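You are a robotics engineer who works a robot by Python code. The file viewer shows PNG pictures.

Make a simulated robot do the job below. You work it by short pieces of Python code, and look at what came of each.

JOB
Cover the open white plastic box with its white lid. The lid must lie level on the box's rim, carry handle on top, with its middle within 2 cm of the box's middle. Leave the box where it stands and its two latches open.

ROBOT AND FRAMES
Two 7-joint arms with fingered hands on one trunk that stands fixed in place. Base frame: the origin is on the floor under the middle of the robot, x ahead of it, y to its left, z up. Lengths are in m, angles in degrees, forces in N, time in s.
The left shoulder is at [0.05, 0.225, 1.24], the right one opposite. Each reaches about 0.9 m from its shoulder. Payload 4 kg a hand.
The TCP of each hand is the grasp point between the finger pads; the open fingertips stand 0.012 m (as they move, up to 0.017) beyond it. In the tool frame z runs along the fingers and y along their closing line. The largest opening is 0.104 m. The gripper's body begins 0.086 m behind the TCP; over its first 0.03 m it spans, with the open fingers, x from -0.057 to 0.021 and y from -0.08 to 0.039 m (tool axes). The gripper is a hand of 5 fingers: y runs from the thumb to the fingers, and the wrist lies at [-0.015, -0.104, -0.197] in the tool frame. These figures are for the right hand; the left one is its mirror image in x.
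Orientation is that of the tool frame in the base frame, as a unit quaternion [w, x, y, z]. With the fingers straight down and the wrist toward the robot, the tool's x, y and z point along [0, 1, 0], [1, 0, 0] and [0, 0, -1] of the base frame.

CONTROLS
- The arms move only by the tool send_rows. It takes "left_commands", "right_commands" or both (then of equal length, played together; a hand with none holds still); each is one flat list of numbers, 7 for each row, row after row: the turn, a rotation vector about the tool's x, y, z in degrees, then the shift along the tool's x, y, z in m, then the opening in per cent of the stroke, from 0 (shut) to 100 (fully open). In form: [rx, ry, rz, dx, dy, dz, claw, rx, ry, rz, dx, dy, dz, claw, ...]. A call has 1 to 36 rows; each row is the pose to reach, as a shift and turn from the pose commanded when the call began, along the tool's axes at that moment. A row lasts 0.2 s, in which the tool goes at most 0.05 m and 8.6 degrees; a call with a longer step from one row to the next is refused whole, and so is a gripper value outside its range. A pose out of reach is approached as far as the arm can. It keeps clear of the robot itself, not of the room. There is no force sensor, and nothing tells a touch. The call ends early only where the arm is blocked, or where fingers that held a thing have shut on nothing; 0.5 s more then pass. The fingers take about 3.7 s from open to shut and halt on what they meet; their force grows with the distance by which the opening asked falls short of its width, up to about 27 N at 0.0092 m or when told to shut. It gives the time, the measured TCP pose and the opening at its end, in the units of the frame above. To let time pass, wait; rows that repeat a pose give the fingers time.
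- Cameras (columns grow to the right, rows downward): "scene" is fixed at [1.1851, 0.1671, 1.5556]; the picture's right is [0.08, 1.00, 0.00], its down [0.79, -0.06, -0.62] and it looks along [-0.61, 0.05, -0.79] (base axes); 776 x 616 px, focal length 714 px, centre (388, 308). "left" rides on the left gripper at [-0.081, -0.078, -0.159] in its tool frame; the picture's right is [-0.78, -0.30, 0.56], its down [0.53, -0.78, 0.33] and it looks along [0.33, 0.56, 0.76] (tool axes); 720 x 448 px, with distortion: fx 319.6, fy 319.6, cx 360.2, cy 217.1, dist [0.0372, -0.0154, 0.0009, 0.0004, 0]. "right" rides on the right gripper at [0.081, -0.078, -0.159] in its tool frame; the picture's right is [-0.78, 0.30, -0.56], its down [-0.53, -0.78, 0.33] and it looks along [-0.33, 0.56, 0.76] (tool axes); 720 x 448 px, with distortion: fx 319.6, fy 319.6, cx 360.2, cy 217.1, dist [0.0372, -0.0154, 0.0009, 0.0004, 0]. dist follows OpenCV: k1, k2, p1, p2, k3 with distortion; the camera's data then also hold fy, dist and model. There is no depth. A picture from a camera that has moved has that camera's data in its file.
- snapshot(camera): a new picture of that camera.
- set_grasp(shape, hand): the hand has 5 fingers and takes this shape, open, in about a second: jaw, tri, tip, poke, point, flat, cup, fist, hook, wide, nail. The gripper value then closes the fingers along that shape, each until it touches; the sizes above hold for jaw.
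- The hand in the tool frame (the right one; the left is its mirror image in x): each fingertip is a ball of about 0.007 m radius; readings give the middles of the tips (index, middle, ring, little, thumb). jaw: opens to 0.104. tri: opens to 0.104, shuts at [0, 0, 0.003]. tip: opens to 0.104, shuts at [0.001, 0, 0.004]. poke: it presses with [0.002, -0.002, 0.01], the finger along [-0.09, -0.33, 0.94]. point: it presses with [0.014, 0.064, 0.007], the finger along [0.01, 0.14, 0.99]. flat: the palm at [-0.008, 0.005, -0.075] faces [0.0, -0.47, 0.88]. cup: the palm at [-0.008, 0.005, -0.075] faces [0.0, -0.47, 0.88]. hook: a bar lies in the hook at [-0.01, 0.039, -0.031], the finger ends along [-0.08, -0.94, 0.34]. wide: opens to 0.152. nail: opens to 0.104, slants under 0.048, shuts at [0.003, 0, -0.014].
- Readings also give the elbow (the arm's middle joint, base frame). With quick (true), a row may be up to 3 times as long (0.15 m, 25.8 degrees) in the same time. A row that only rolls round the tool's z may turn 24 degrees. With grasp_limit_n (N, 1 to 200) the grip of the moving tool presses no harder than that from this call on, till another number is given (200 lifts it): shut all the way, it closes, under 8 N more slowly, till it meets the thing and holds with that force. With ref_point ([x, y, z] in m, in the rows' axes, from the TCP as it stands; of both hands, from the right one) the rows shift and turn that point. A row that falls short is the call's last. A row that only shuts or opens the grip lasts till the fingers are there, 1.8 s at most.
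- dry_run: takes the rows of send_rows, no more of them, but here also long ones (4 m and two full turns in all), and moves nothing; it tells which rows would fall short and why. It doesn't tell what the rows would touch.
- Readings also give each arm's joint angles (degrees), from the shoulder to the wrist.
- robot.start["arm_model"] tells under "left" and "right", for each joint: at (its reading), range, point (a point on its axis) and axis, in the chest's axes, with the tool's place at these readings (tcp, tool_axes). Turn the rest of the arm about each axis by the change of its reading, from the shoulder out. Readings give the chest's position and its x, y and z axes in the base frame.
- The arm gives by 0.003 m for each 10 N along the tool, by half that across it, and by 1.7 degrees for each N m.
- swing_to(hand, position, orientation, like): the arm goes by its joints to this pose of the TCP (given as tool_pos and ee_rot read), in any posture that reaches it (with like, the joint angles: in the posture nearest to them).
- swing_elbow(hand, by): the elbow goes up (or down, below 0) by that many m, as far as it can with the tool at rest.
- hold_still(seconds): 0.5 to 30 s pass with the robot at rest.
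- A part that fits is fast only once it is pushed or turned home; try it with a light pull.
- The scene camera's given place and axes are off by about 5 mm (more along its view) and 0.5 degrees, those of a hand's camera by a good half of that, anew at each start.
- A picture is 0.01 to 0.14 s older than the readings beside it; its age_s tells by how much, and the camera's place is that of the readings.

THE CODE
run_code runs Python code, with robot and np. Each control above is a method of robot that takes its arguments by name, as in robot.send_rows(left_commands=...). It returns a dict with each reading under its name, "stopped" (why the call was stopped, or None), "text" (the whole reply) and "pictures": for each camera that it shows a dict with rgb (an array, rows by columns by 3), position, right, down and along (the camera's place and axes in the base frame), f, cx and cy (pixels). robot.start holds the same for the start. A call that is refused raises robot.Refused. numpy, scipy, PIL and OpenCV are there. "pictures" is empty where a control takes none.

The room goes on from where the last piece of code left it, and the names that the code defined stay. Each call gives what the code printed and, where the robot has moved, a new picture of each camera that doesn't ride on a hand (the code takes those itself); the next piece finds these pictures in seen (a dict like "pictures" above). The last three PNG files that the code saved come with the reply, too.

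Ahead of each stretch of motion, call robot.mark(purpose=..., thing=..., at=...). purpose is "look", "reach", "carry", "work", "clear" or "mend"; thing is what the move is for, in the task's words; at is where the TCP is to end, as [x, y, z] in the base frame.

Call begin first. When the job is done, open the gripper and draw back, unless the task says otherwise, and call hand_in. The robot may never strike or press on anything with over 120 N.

Request:
begin()

```text
The code runs in /workdir/runs/start0.
time: 0.0
left_tool_pos: [0.4847, 0.4168, 1.0726]
left_ee_rot: [0.0, 0.575, 0.818, 0.001]
left_opening: 0.1039
left_shape: jaw
left_fingertips: [[-0.0062, 0.0578, 0.0029], [0.0108, 0.0588, 0.0032], [0.0278, 0.0595, -0.0006], [0.0432, 0.0564, -0.0187], [0.0009, -0.0583, 0.0022]]
left_joint angles: [26.2, 70.5, -10.1, 120.2, 53.4, -90.0, 48.5]
left_elbow: [0.121, 0.5535, 1.1399]
right_tool_pos: [0.552, 0.0001, 1.0814]
right_ee_rot: [0.0, 0.575, 0.818, 0.0]
right_opening: 0.1038
right_shape: jaw
right_fingertips: [[0.006, 0.0576, 0.0032], [-0.011, 0.0592, 0.0047], [-0.0275, 0.0598, -0.0004], [-0.0435, 0.0572, -0.0195], [-0.0003, -0.0588, 0.0023]]
right_joint angles: [70.8, 21.2, -60.2, 105.1, 47.0, -92.6, 48.7]
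right_elbow: [0.3659, -0.3361, 1.1402]
chest position: [0.0001, 0.0003, 1.2383]
chest axes: [[1.0, 0.0, 0.0], [0.0, 1.0, 0.0], [0.0, 0.0, 1.0]]
at 0 s; pictures: scene
```

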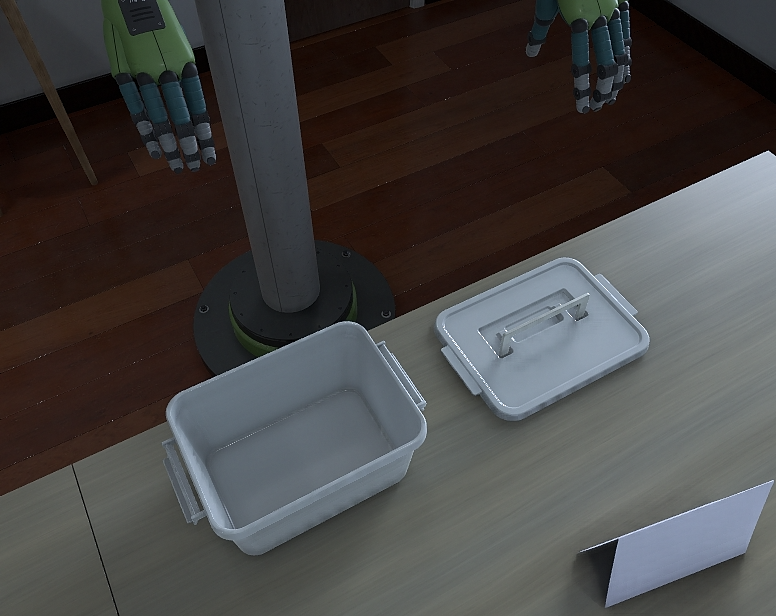

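```python
from PIL import Image
import pickle
S=robot.start
print({k:v for k,v in S.items() if k not in('pictures','text')})
pics={}
for c in ['scene','left','right']:
    r=robot.snapshot(camera=c)
    p=r['pictures'][c]; pics[c]=p
    print(c,{k:v for k,v in p.items() if k!='rgb'})
    im=Image.fromarray(p['rgb']); im.save(f'{c}0_raw.png')
for c in ['scene','left','right']:
    im=Image.fromarray(pics[c]['rgb']); im.resize((im.width*2,im.height*2),Image.LANCZOS).save(f'{c}0.png')
```

```text
{'stopped': None, 'time': 0.0, 'left_tool_pos': [0.4847, 0.4168, 1.0726], 'left_ee_rot': [0.0, 0.575, 0.818, 0.001], 'left_opening': 0.1039, 'left_shape': 'jaw', 'left_fingertips': [[-0.0062, 0.0578, 0.0029], [0.0108, 0.0588, 0.0032], [0.0278, 0.0595, -0.0006], [0.0432, 0.0564, -0.0187], [0.0009, -0.0583, 0.0022]], 'left_joint angles': [26.2, 70.5, -10.1, 120.2, 53.4, -90.0, 48.5], 'left_elbow': [0.121, 0.5535, 1.1399], 'right_tool_pos': [0.552, 0.0001, 1.0814], 'right_ee_rot': [0.0, 0.575, 0.818, 0.0], 'right_opening': 0.1038, 'right_shape': 'jaw', 'right_fingertips': [[0.006, 0.0576, 0.0032], [-0.011, 0.0592, 0.0047], [-0.0275, 0.0598, -0.0004], [-0.0435, 0.0572, -0.0195], [-0.0003, -0.0588, 0.0023]], 'right_joint angles': [70.8, 21.2, -60.2, 105.1, 47.0, -92.6, 48.7], 'right_elbow': [0.3659, -0.3361, 1.1402], 'chest position': [0.0001, 0.0003, 1.2383], 'chest axes': [[1.0, 0.0, 0.0], [0.0, 1.0, 0.0], [0.0, 0.0, 1.0]], 'arm_model': {'left': {'at': [26.23, 70.46, -10.11, 120.24, 53.36, -90.03, 48.51], 'range': [[-66.0, 170.0], [-23.0, 147.0], [-147.0, 147.0], [2.0, 144.0], [-164.0, 164.0], [-115.0, 115.0], [-172.0, 172.0]], 'point': [[0.05, 0.155, 0.0], [0.05, 0.225, 0.0], [0.0655, 0.324, -0.0315], [0.1209, 0.5537, -0.0993], [0.2124, 0.5139, -0.0595], [0.3811, 0.396, 0.03], [0.4122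, 0.4072, -0.0139]], 'axis': [[0.0, -1.0, 0.0], [0.897, 0.0, 0.442], [-0.1478, -0.9424, 0.3], [0.2526, -0.3293, -0.9098], [-0.7516, 0.5254, -0.3988], [-0.3382, -0.826, -0.4509], [-0.5659, -0.2043, 0.7987]], 'slides': [False, False, False, False, False, False, False], 'tcp': [0.4844, 0.4173, -0.1672], 'tool_axes': [[-0.3392, 0.9407, 0.0003], [0.9407, 0.3392, -0.0002], [-0.0003, 0.0002, -1.0]]}, 'right': {'at': [70.8, 21.25, -60.23, 105.07, 47.03, -92.58, 48.72], 'range': [[-66.0, 170.0], [-23.0, 147.0], [-147.0, 147.0], [2.0, 144.0], [-164.0, 164.0], [-115.0, 115.0], [-172.0, 172.0]], 'point': [[0.05, -0.155, 0.0], [0.05, -0.225, 0.0], [0.1424, -0.263, -0.0322], [0.3673, -0.3356, -0.1], [0.4094, -0.246, -0.0583], [0.4579, -0.0495, 0.0387], [0.489, -0.0383, -0.0052]], 'axis': [[0.0, -1.0, 0.0], [-0.3289, 0.0, -0.9444], [0.8802, -0.3624, -0.3066], [0.1156, -0.4627, 0.8789], [0.2158, 0.8754, 0.4325], [0.7883, -0.4176, 0.4519], [0.5659, 0.2038, -0.7989]], 'slides': [False, False, False, False, False, False, False], 'tcp': [0.551, -0.0001, -0.1586], 'tool_axes': [[-0.3386, 0.9409, 0.0002], [0.9409, 0.3386, -0.0004], [-0.0004, 0.0, -1.0]]}}}
scene {'position': array([1.1851, 0.1671, 1.5556]), 'right': array([0.0763, 0.9971, 0.    ]), 'down': array([ 0.7855, -0.0601, -0.6159]), 'along': array([-0.6141,  0.047 , -0.7878]), 'f': 714.2, 'cx': 388.0, 'cy': 308.0, 'age_s': 0.118}
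left {'position': array([0.4384, 0.3149, 1.2327]), 'right': array([-0.0148, -0.8314, -0.5556]), 'down': array([-0.9118,  0.2393, -0.3339]), 'along': array([ 0.4105,  0.5016, -0.7615]), 'f': 319.6, 'cx': 360.2, 'cy': 217.1, 'fy': 319.6, 'dist': array([ 0.0372, -0.0154,  0.0009,  0.0004,  0.    ]), 'model': 'radial', 'age_s': 0.124}
right {'position': array([0.4491, 0.0507, 1.2404]), 'right': array([ 0.5402, -0.6304,  0.5575]), 'down': array([-0.5507, -0.7657, -0.3323]), 'along': array([ 0.6364, -0.1276, -0.7608]), 'f': 319.6, 'cx': 360.2, 'cy': 217.1, 'fy': 319.6, 'dist': array([ 0.0372, -0.0154,  0.0009,  0.0004,  0.    ]), 'model': 'radial', 'age_s': 0.098}
at 0 s; pictures: scene0.png, left0.png, right0.png
```

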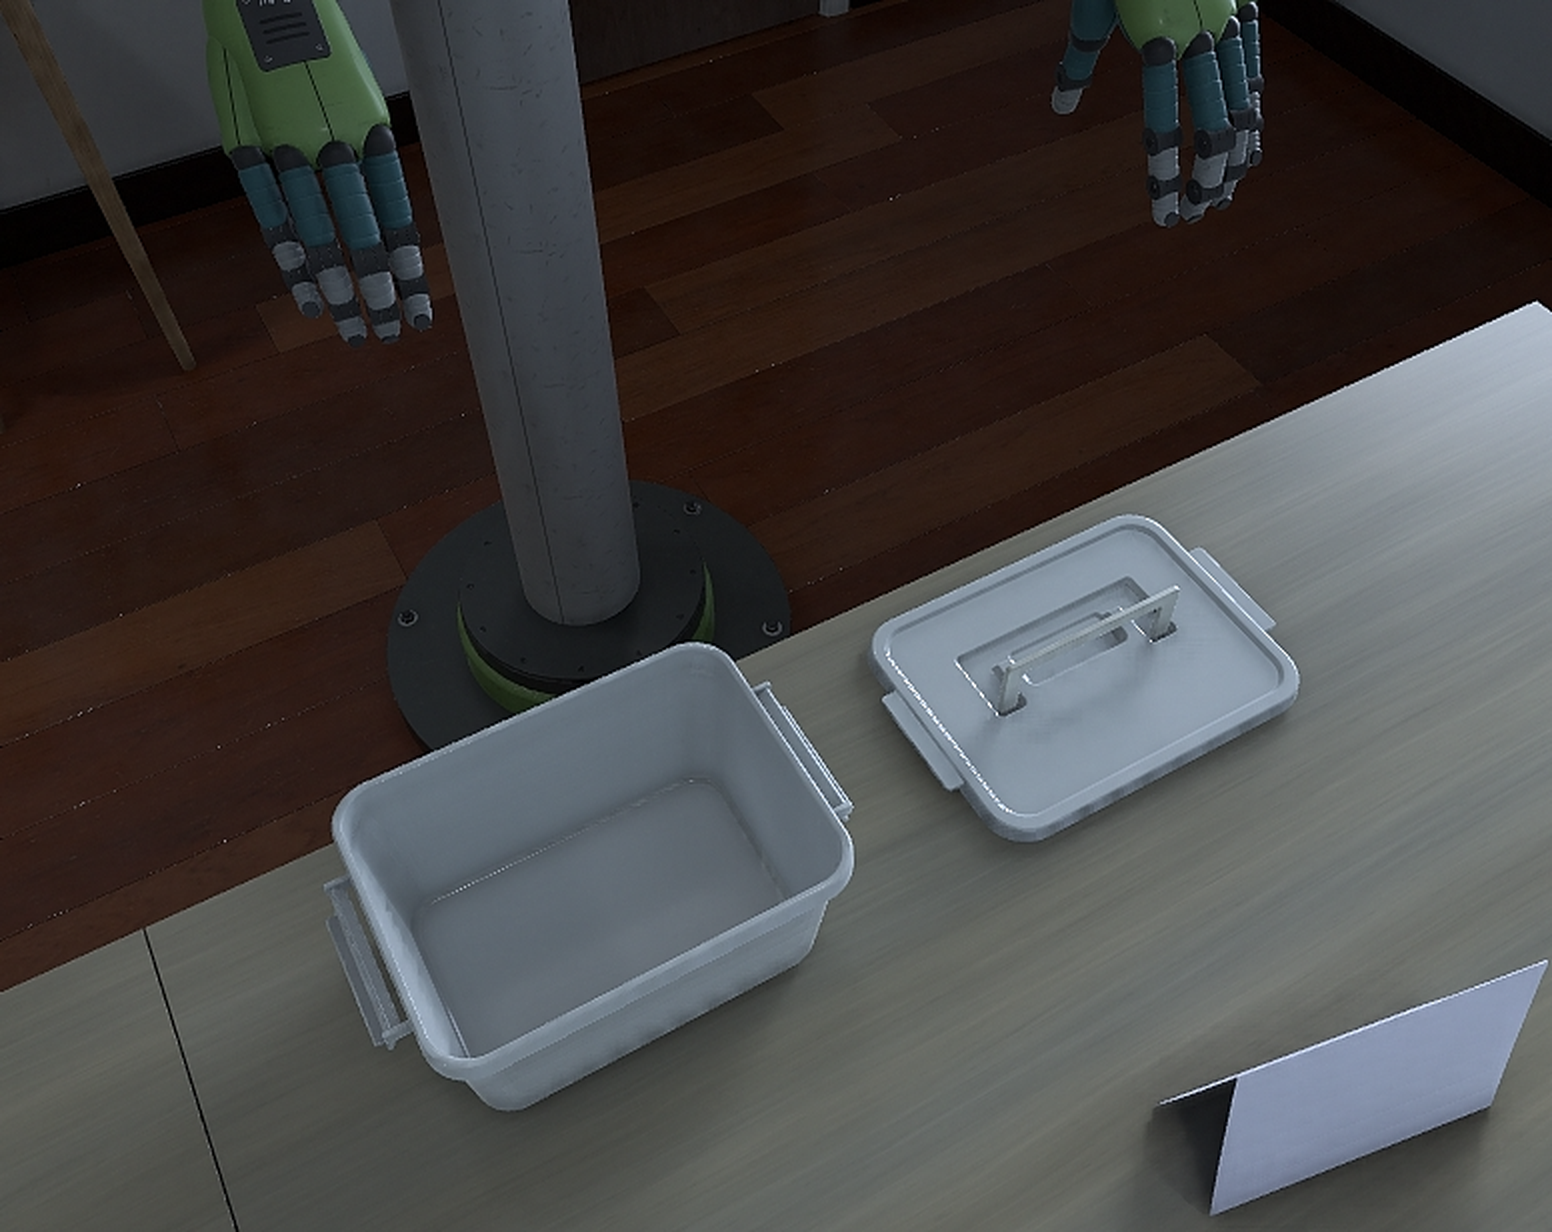

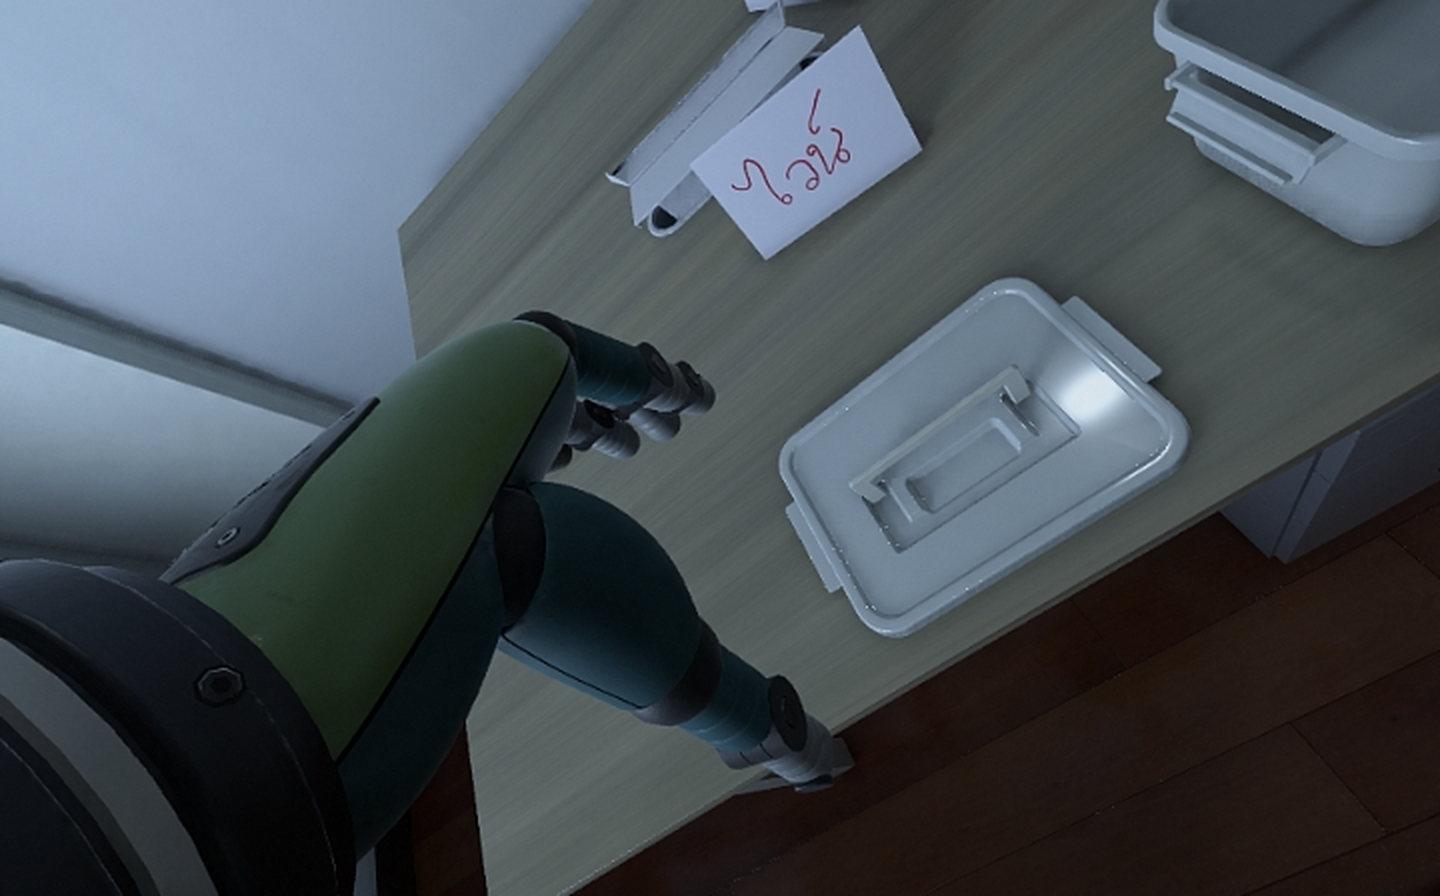

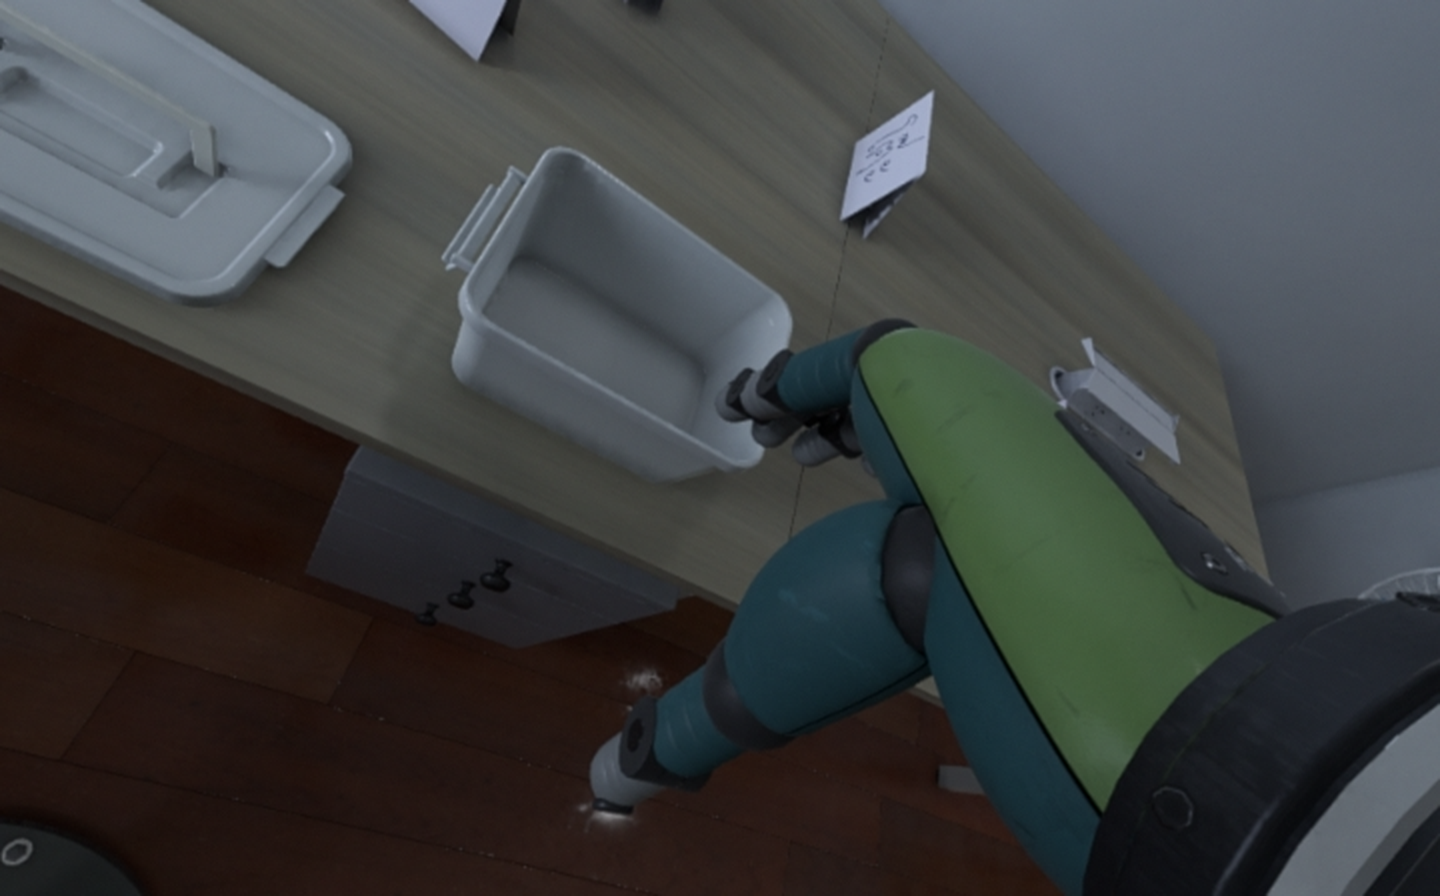

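```python
import cv2
from PIL import ImageDraw
def crop(p,box,s,name,gam=1.0,grid=20,marks=None):
    rgb=p['rgb'] if isinstance(p,dict) else p
    x0,y0,x1,y1=box
    a=rgb[y0:y1,x0:x1].astype(np.float32)
    lo,hi=np.percentile(a,0.5),np.percentile(a,99.7)
    a=np.clip((a-lo)/(hi-lo),0,1)**gam*255
    im=Image.fromarray(a.astype(np.uint8)).resize(((x1-x0)*s,(y1-y0)*s),Image.BICUBIC)
    d=ImageDraw.Draw(im)
    if grid:
      for x in range((x0//grid+1)*grid,x1,grid):
        X=(x-x0+.5)*s; d.line([(X,0),(X,8)],fill=(255,255,0)); d.text((X+2,8),str(x),fill=(255,255,0))
        for y in range((y0//grid+1)*grid,y1,grid):
            Y=(y-y0+.5)*s; d.line([(X-2,Y),(X+2,Y)],fill=(255,255,0)); d.line([(X,Y-2),(X,Y+2)],fill=(255,255,0))
      for y in range((y0//grid+1)*grid,y1,grid):
        Y=(y-y0+.5)*s; d.line([(0,Y),(8,Y)],fill=(255,255,0)); d.text((10,Y-5),str(y),fill=(255,255,0))
    if marks:
        for pts,col in marks:
            for u,v in np.atleast_2d(pts):
                X=(u-x0+.5)*s;Y=(v-y0+.5)*s
                d.ellipse([X-1.3,Y-1.3,X+1.3,Y+1.3],fill=col)
    im.save(name)
crop(pics['scene'],(425,245,665,430),6,'a.png')
crop(pics['left'],(380,130,610,330),6,'b.png')
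crop(pics['right'],(0,0,200,165),6,'c.png')
```

```text
at 0 s; pictures: a.png, b.png, c.png
```

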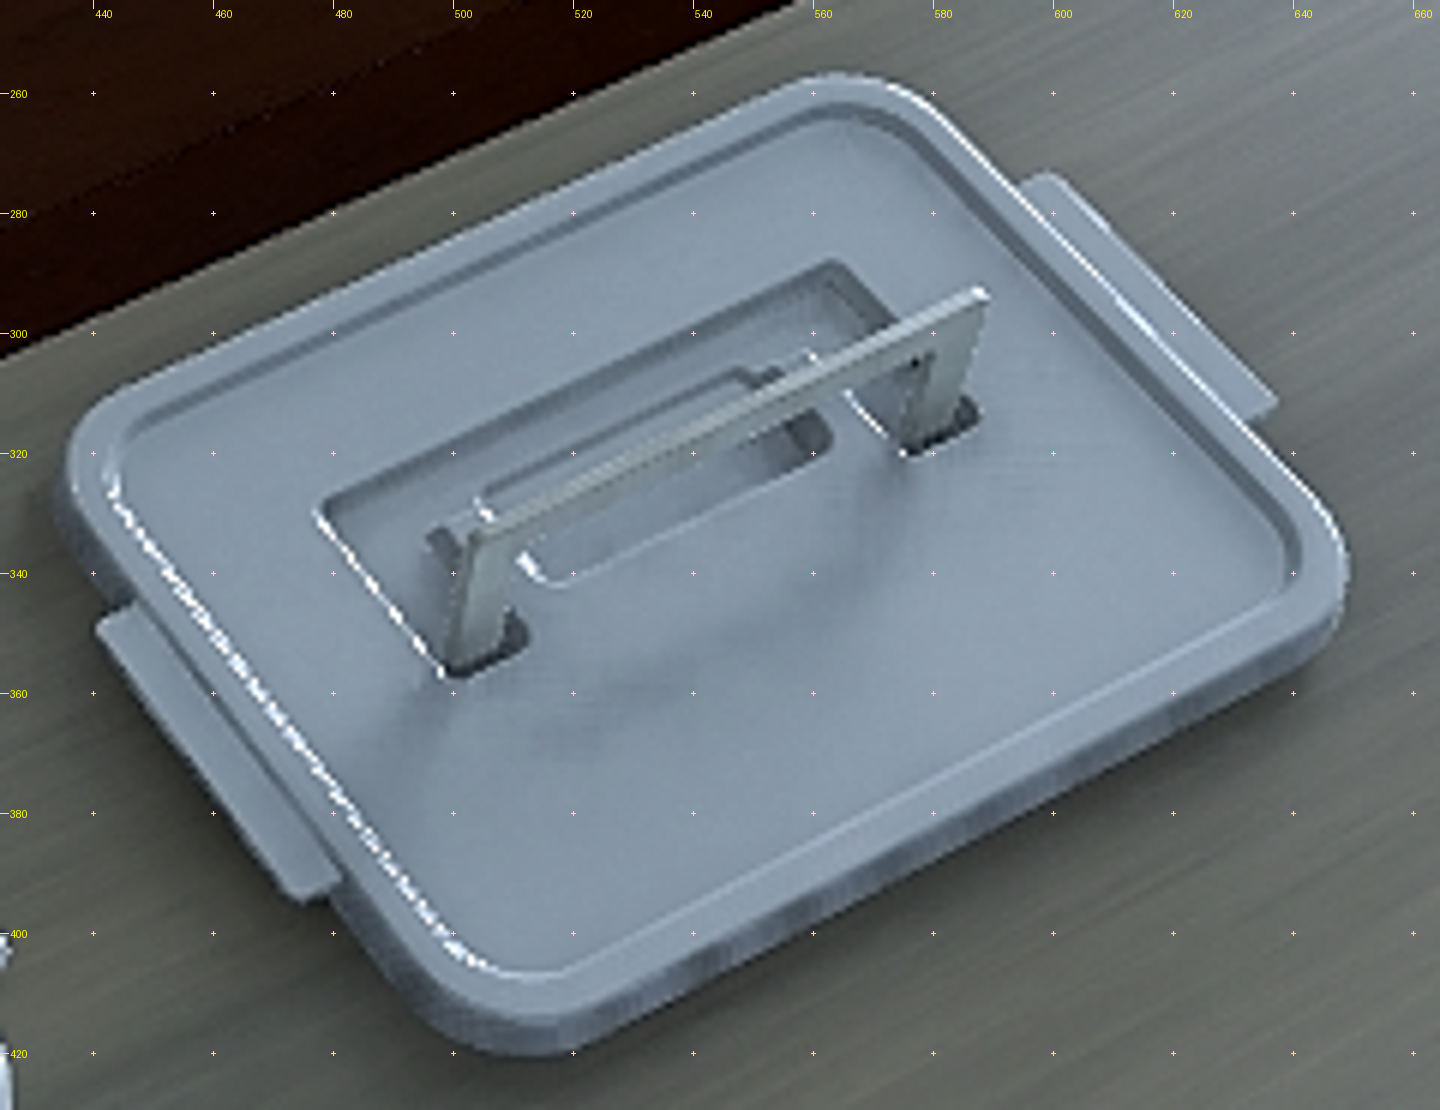

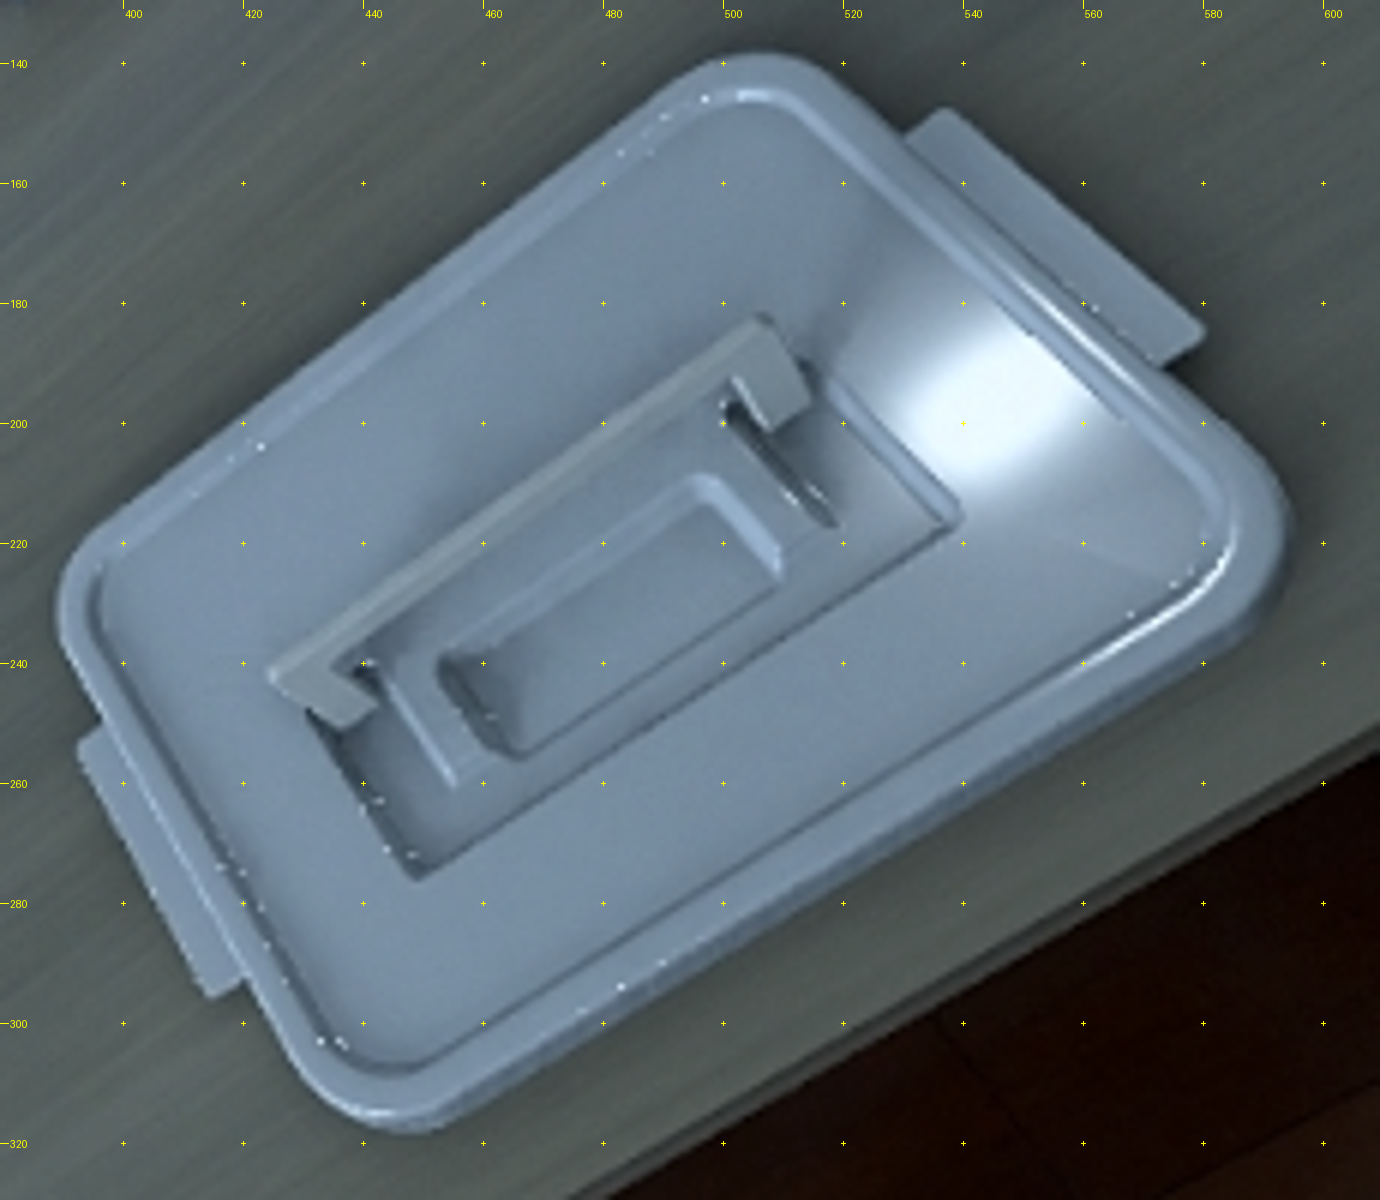

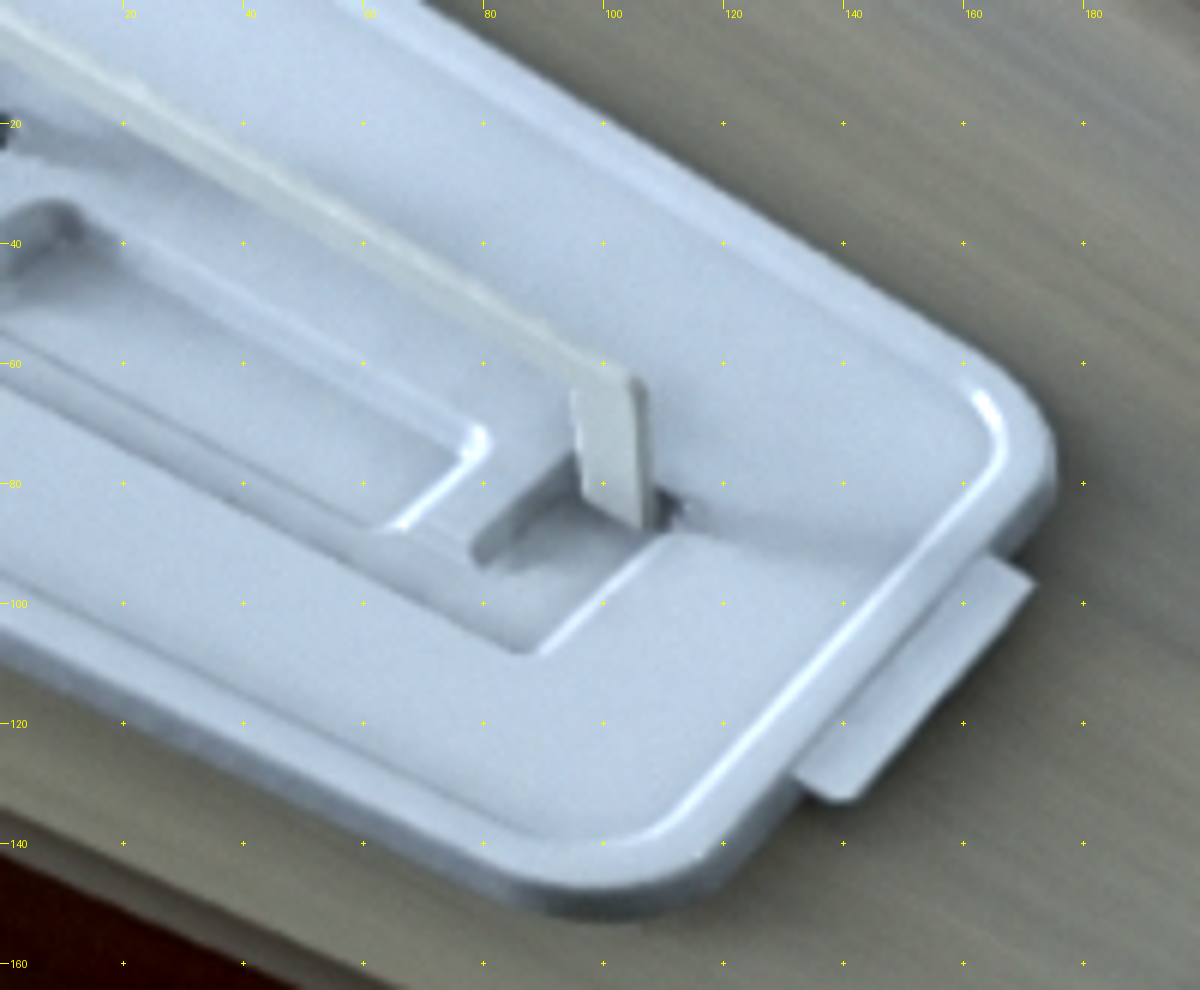

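```python
crop(pics['scene'],(150,310,440,565),5,'a.png')
crop(pics['left'],(560,0,720,135),7,'b.png')
crop(pics['right'],(210,60,410,250),6,'c.png')
```

```text
at 0 s; pictures: a.png, b.png, c.png
```

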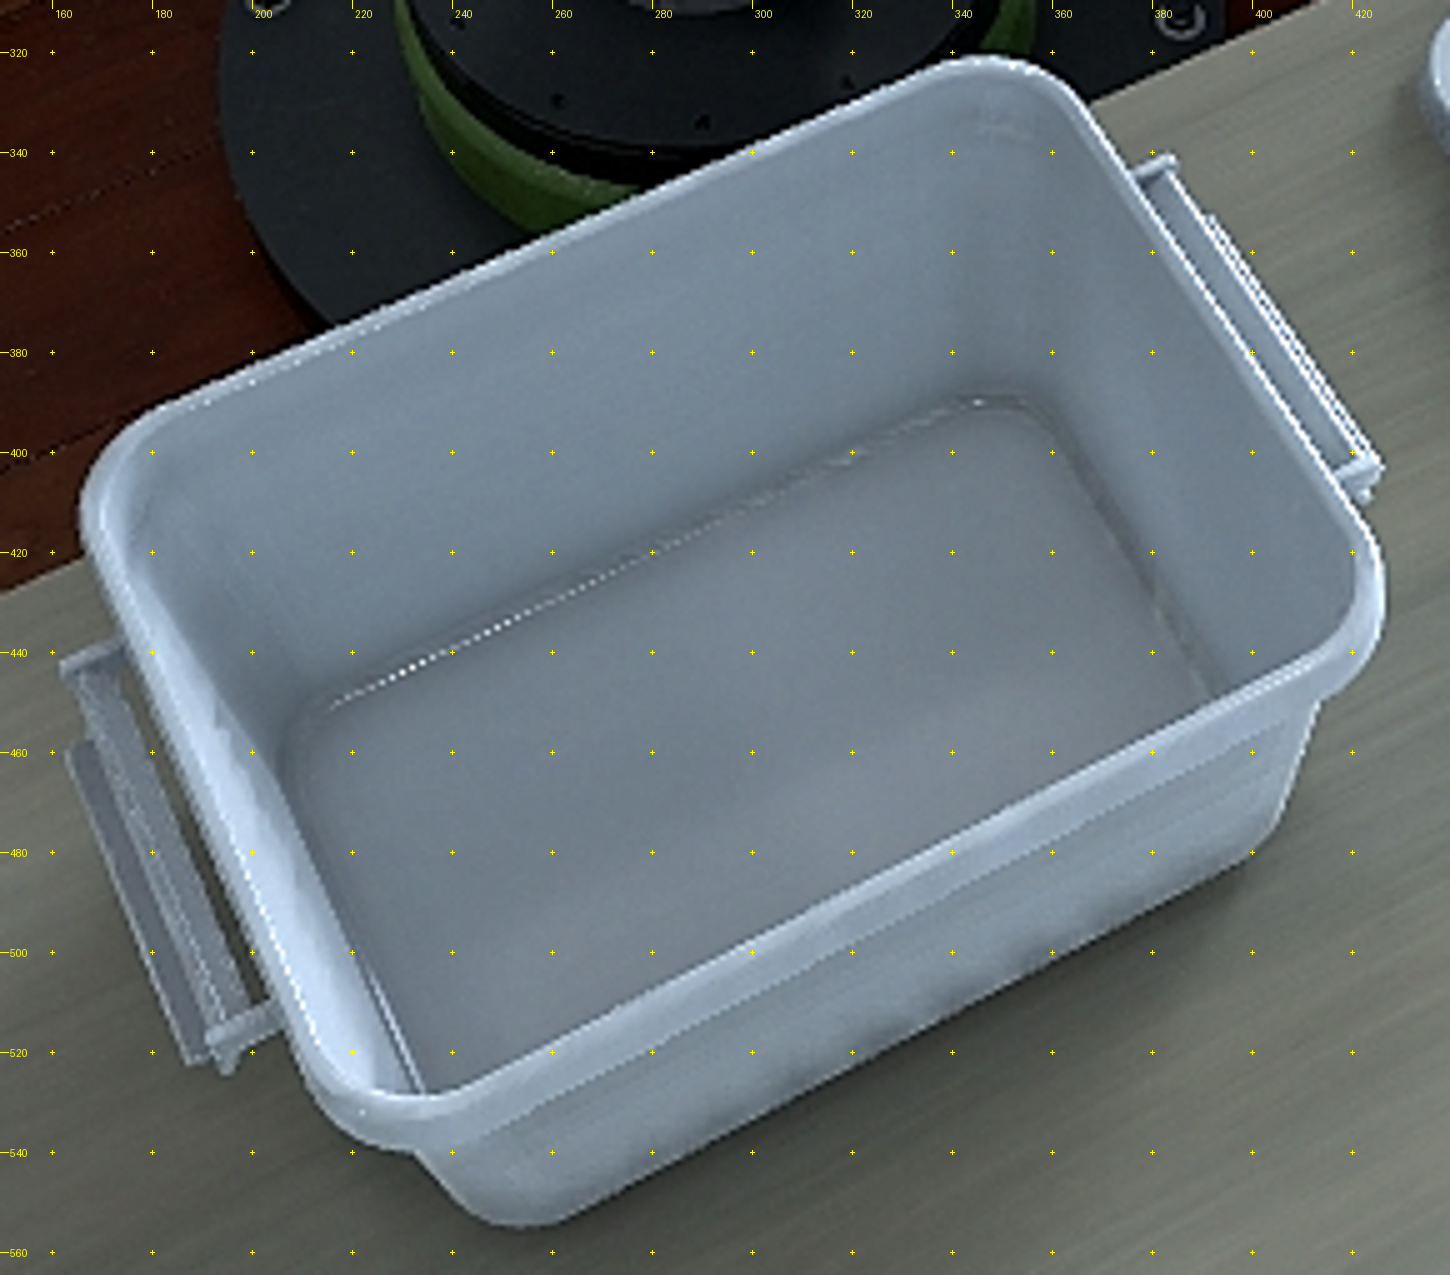

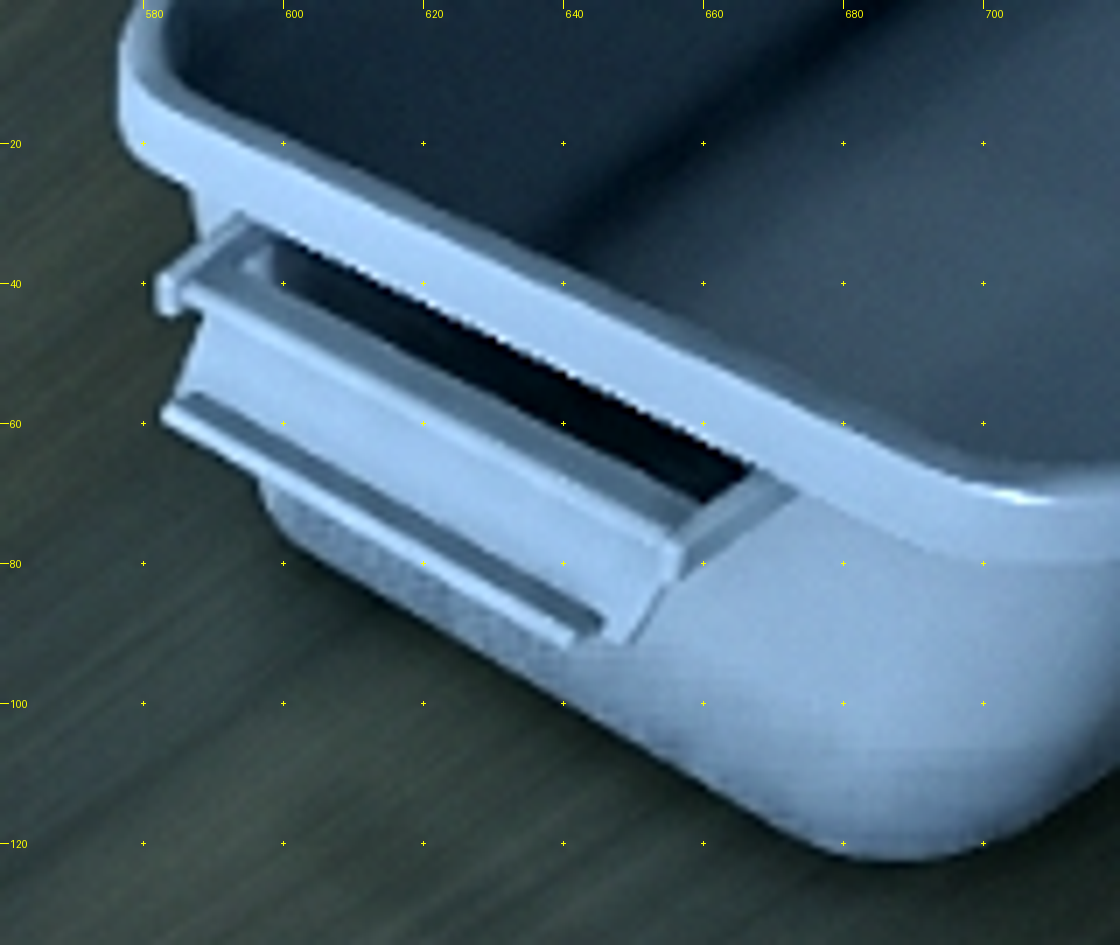

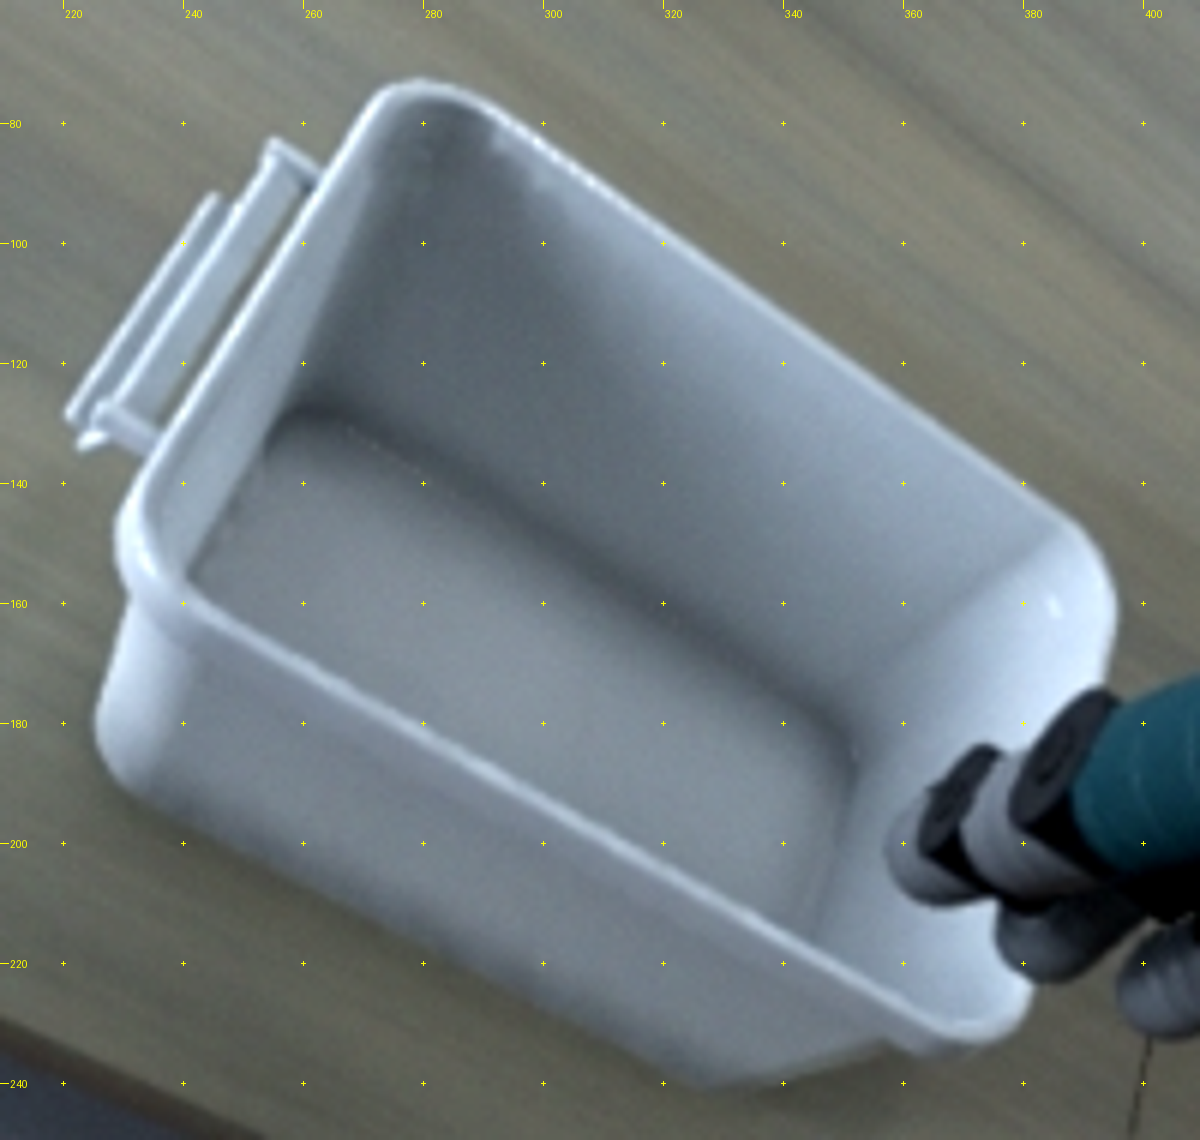

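```python
from scipy.spatial.transform import Rotation as Ro
from scipy.optimize import least_squares
def camR(p): 
    R=np.array([p['right'],p['down'],p['along']]).T
    u,s,v=np.linalg.svd(R); return u@v
def cam(p,d=None):
    R=camR(p); t=np.array(p['position'],float)
    if d is not None:
        t=t+R@d[:3]; R=R@Ro.from_rotvec(d[3:]).as_matrix()
    return dict(R=R,t=t,f=p['f'],cx=p['cx'],cy=p['cy'],dist=np.array(p.get('dist',np.zeros(5)),float))
def proj(c,X):
    X=np.atleast_2d(X); q=(X-c['t'])@c['R']; x=q[:,0]/q[:,2]; y=q[:,1]/q[:,2]
    k1,k2,p1,p2,k3=c['dist']; r2=x*x+y*y; rad=1+k1*r2+k2*r2**2+k3*r2**3
    xd=x*rad+2*p1*x*y+p2*(r2+2*x*x); yd=y*rad+p1*(r2+2*y*y)+2*p2*x*y
    return np.c_[c['f']*xd+c['cx'],c['f']*yd+c['cy']]
def ray(c,uv):
    K=np.array([[c['f'],0,c['cx']],[0,c['f'],c['cy']],[0,0,1.]])
    q=cv2.undistortPointsIter(np.array(uv,float).reshape(-1,1,2),K,c['dist'],None,None,(3,100,1e-10)).reshape(-1,2)
    d=np.c_[q,np.ones(len(q))]@c['R'].T
    return d/np.linalg.norm(d,axis=1,keepdims=True)
def onz(c,uv,z):
    d=ray(c,uv); return c['t']+d*((z-c['t'][2])/d[:,2])[:,None]
def tri(obs,C):
    A=np.zeros((3,3));b=np.zeros(3)
    for k,uv in obs.items():
        d=ray(C[k],uv)[0]; M=np.eye(3)-np.outer(d,d); A+=M; b+=M@C[k]['t']
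    return np.linalg.solve(A,b)
P={'s':pics['scene'],'l':pics['left'],'r':pics['right']}
C={k:cam(v) for k,v in P.items()}
obs={
'tabRn':dict(s=(440.5,349),l=(580.5,184.5),r=(141,133)),
'tabRf':dict(s=(474,394),l=(537,147.5),r=(172,96.5)),
'tabLn':dict(s=(599.5,273),l=(414.5,296)),
'tabLf':dict(s=(637.5,311),l=(392.3,254)),
'hR':dict(s=(503.5,333.5),l=(506.5,182.5),r=(105,62)),
'hL':dict(s=(588,293),l=(424.5,242)),
'recR':dict(s=(477,328.5),l=(540,215.5),r=(88,109)),
'recL':dict(s=(563.5,287.3),l=(449,276.3)),
'latn':dict(s=(383.5,341),l=(656,78),r=(226.5,127.5)),
'latf':dict(s=(424.5,402),l=(583,39),r=(255,83.5)),
'cardR':dict(s=(577,552),l=(430.5,12.5)),
'cardL':dict(s=(773.5,480.5),l=(345,82)),
'cardB':dict(l=(461,75),r=(239,30)),
}
for k,o in obs.items():
    X=tri(o,C); print(k,X.round(4),{c:(proj(C[c],X)[0]-uv).round(1) for c,uv in o.items()})
```

```text
tabRn [0.6425 0.2784 0.7629] {'s': array([-0.9,  0. ]), 'l': array([0.6, 3.7]), 'r': array([ 2.9, -2.4])}
tabRf [0.7162 0.313  0.7635] {'s': array([-0.8,  0.1]), 'l': array([0.6, 3. ]), 'r': array([ 2.2, -2.1])}
tabLn [0.5298 0.5249 0.767 ] {'s': array([-0.9,  0.3]), 'l': array([-0.9,  0. ])}
tabLf [0.6037 0.5589 0.7681] {'s': array([-1.2,  0.4]), 'l': array([-1. ,  0.1])}
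hR [0.653  0.358  0.8053] {'s': array([-0.1, -0.3]), 'l': array([0.6, 3.1]), 'r': array([ 3.4, -1.5])}
hL [0.5975 0.4824 0.8081] {'s': array([-0.4,  0.1]), 'l': array([-0.4,  0. ])}
recR [0.612  0.3324 0.7627] {'s': array([-1.2,  0. ]), 'l': array([0.2, 3.8]), 'r': array([ 3.6, -2.4])}
recL [0.5522 0.4667 0.767 ] {'s': array([-0.8,  0.2]), 'l': array([-0.8,  0. ])}
latn [0.693  0.1988 0.8611] {'s': array([-0.5, -0. ]), 'l': array([1.1, 4.6]), 'r': array([ 2.6, -2.6])}
latf [0.7799 0.2389 0.8614] {'s': array([-0.1, -0.2]), 'l': array([1. , 4.3]), 'r': array([ 2.6, -2.3])}
cardR [0.9605 0.3864 0.8712] {'s': array([20.3, -3. ]), 'l': array([12.2, -3.7])}
cardL [0.9093 0.5769 0.8808] {'s': array([-1.2,  0.4]), 'l': array([-0.6,  0. ])}
cardB [0.9234 0.3969 0.7551] {'l': array([0.7, 1.7]), 'r': array([ 1.2, -1.3])}
at 0 s; pictures: none, as the robot has not moved
```

```python
obs['cardR']=dict(s=(619,538.5),l=(430.5,12.5))
obs['cardB']=dict(s=(577,552.5),l=(461,75),r=(238.5,30))
names=list(obs)
sig={'s':np.r_[.004,.004,.007,[np.radians(.45)]*3],'l':np.r_[.0025,.0025,.004,[np.radians(.3)]*3],'r':np.r_[.0025,.0025,.004,[np.radians(.3)]*3]}
def unpack(x):
    D={k:x[6*i:6*i+6]*sig[k] for i,k in enumerate('slr')}
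    return D,{k:cam(P[k],D[k]) for k in D},dict(zip(names,x[18:].reshape(-1,3)))
def res(x):
    D,Cc,X=unpack(x); r=list(x[:18])
    for n,o in obs.items():
        for c,uv in o.items(): r+=list((proj(Cc[c],X[n])[0]-uv)/0.6)
    for a,b in [('tabRn','tabRf'),('tabRn','tabLn'),('tabLn','tabLf'),('hR','hL'),('recR','recL'),('latn','latf'),('cardR','cardL')]:
        r.append((X[a][2]-X[b][2])/0.0007)
    return np.array(r)
x0=np.r_[np.zeros(18),np.concatenate([tri(obs[n],C) for n in names])]
so=least_squares(res,x0); D,C1,X=unpack(so.x)
print(so.cost,so.x[:18].round(2))
cov=np.linalg.inv(so.jac.T@so.jac); sd=np.sqrt(np.diag(cov))[18:].reshape(-1,3)
for i,n in enumerate(names): print(n,X[n].round(4),sd[i].round(4),{c:(proj(C1[c],X[n])[0]-uv).round(1) for c,uv in obs[n].items()})
for a,b in [('tabRn','tabLn'),('tabRf','tabLf'),('hR','hL'),('tabRn','tabRf'),('latn','latf')]:
    d=X[b]-X[a]; print(a,b,np.linalg.norm(d).round(4),np.degrees(np.arctan2(d[1],d[0])).round(2))
print('lid centre',np.mean([X[k] for k in names[:4]],0),'handle',(X['hR']+X['hL'])/2)
crop(pics['scene'],(100,60,240,190),7,'a.png')
crop(pics['scene'],(510,0,650,130),7,'b.png')
```

```text
8.967822062465077 [-0.09  0.35  0.28  0.26 -0.1   0.48  0.26  1.2  -0.58 -0.22 -0.37  0.9
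  0.78 -0.92  0.54  0.44  0.34  0.06]
tabRn [0.6423 0.278  0.7634] [0.0028 0.0026 0.0051] {'s': array([-0.1,  0.1]), 'l': array([ 0.1, -0.1]), 'r': array([-0.2, -0.3])}
tabRf [0.716  0.3124 0.7635] [0.0031 0.0027 0.0051] {'s': array([0.1, 0.3]), 'l': array([ 0.3, -0.1]), 'r': array([-0.4, -0. ])}
tabLn [0.5264 0.5263 0.7633] [0.0029 0.0041 0.0052] {'s': array([-0.1, -0.2]), 'l': array([-0.2, -0.2])}
tabLf [0.6006 0.5606 0.7634] [0.003  0.0044 0.0052] {'s': array([-0.2,  0.2]), 'l': array([-0.2,  0.2])}
hR [0.6531 0.3577 0.8051] [0.0028 0.0029 0.0048] {'s': array([ 0.8, -0.2]), 'l': array([ 0.2, -0.1]), 'r': array([0.1, 0.6])}
hL [0.5947 0.4831 0.8048] [0.0028 0.0037 0.0048] {'s': array([ 0.2, -0.4]), 'l': array([ 0.2, -0.3])}
recR [0.612  0.332  0.7627] [0.0027 0.0028 0.0053] {'s': array([-0.4,  0.2]), 'l': array([-0.1,  0.3]), 'r': array([ 0.1, -0.3])}
recL [0.5487 0.4678 0.7627] [0.0028 0.0037 0.0053] {'s': array([-0.1, -0. ]), 'l': array([-0.2, -0. ])}
latn [0.6927 0.1981 0.8617] [0.0028 0.0022 0.0041] {'s': array([-0.1, -0. ]), 'l': array([0. , 0.1]), 'r': array([ 0.1, -0.2])}
latf [0.7798 0.238  0.8618] [0.0032 0.0024 0.0041] {'s': array([ 0.4, -0. ]), 'l': array([0.3, 0.5]), 'r': array([ 0.7, -0.1])}
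cardR [0.9542 0.4047 0.8778] [0.0042 0.0032 0.0042] {'s': array([-0.4,  0.1]), 'l': array([-0.7,  0. ])}
cardL [0.9083 0.5768 0.8778] [0.0041 0.0043 0.0042] {'s': array([0., 0.]), 'l': array([0., 0.])}
cardB [0.9239 0.3973 0.7546] [0.0043 0.0033 0.0053] {'s': array([-0.,  0.]), 'l': array([-0.1, -0.3]), 'r': array([-0.3,  0.2])}
tabRn tabLn 0.274 115.03
tabRf tabLf 0.2737 114.93
hR hL 0.1384 114.96
tabRn tabRf 0.0813 25.02
latn latf 0.0958 24.61
lid centre [0.6213487  0.41930219 0.76340332] handle [0.62386982 0.42039606 0.80493576]
at 0 s; pictures: a.png, b.png
```

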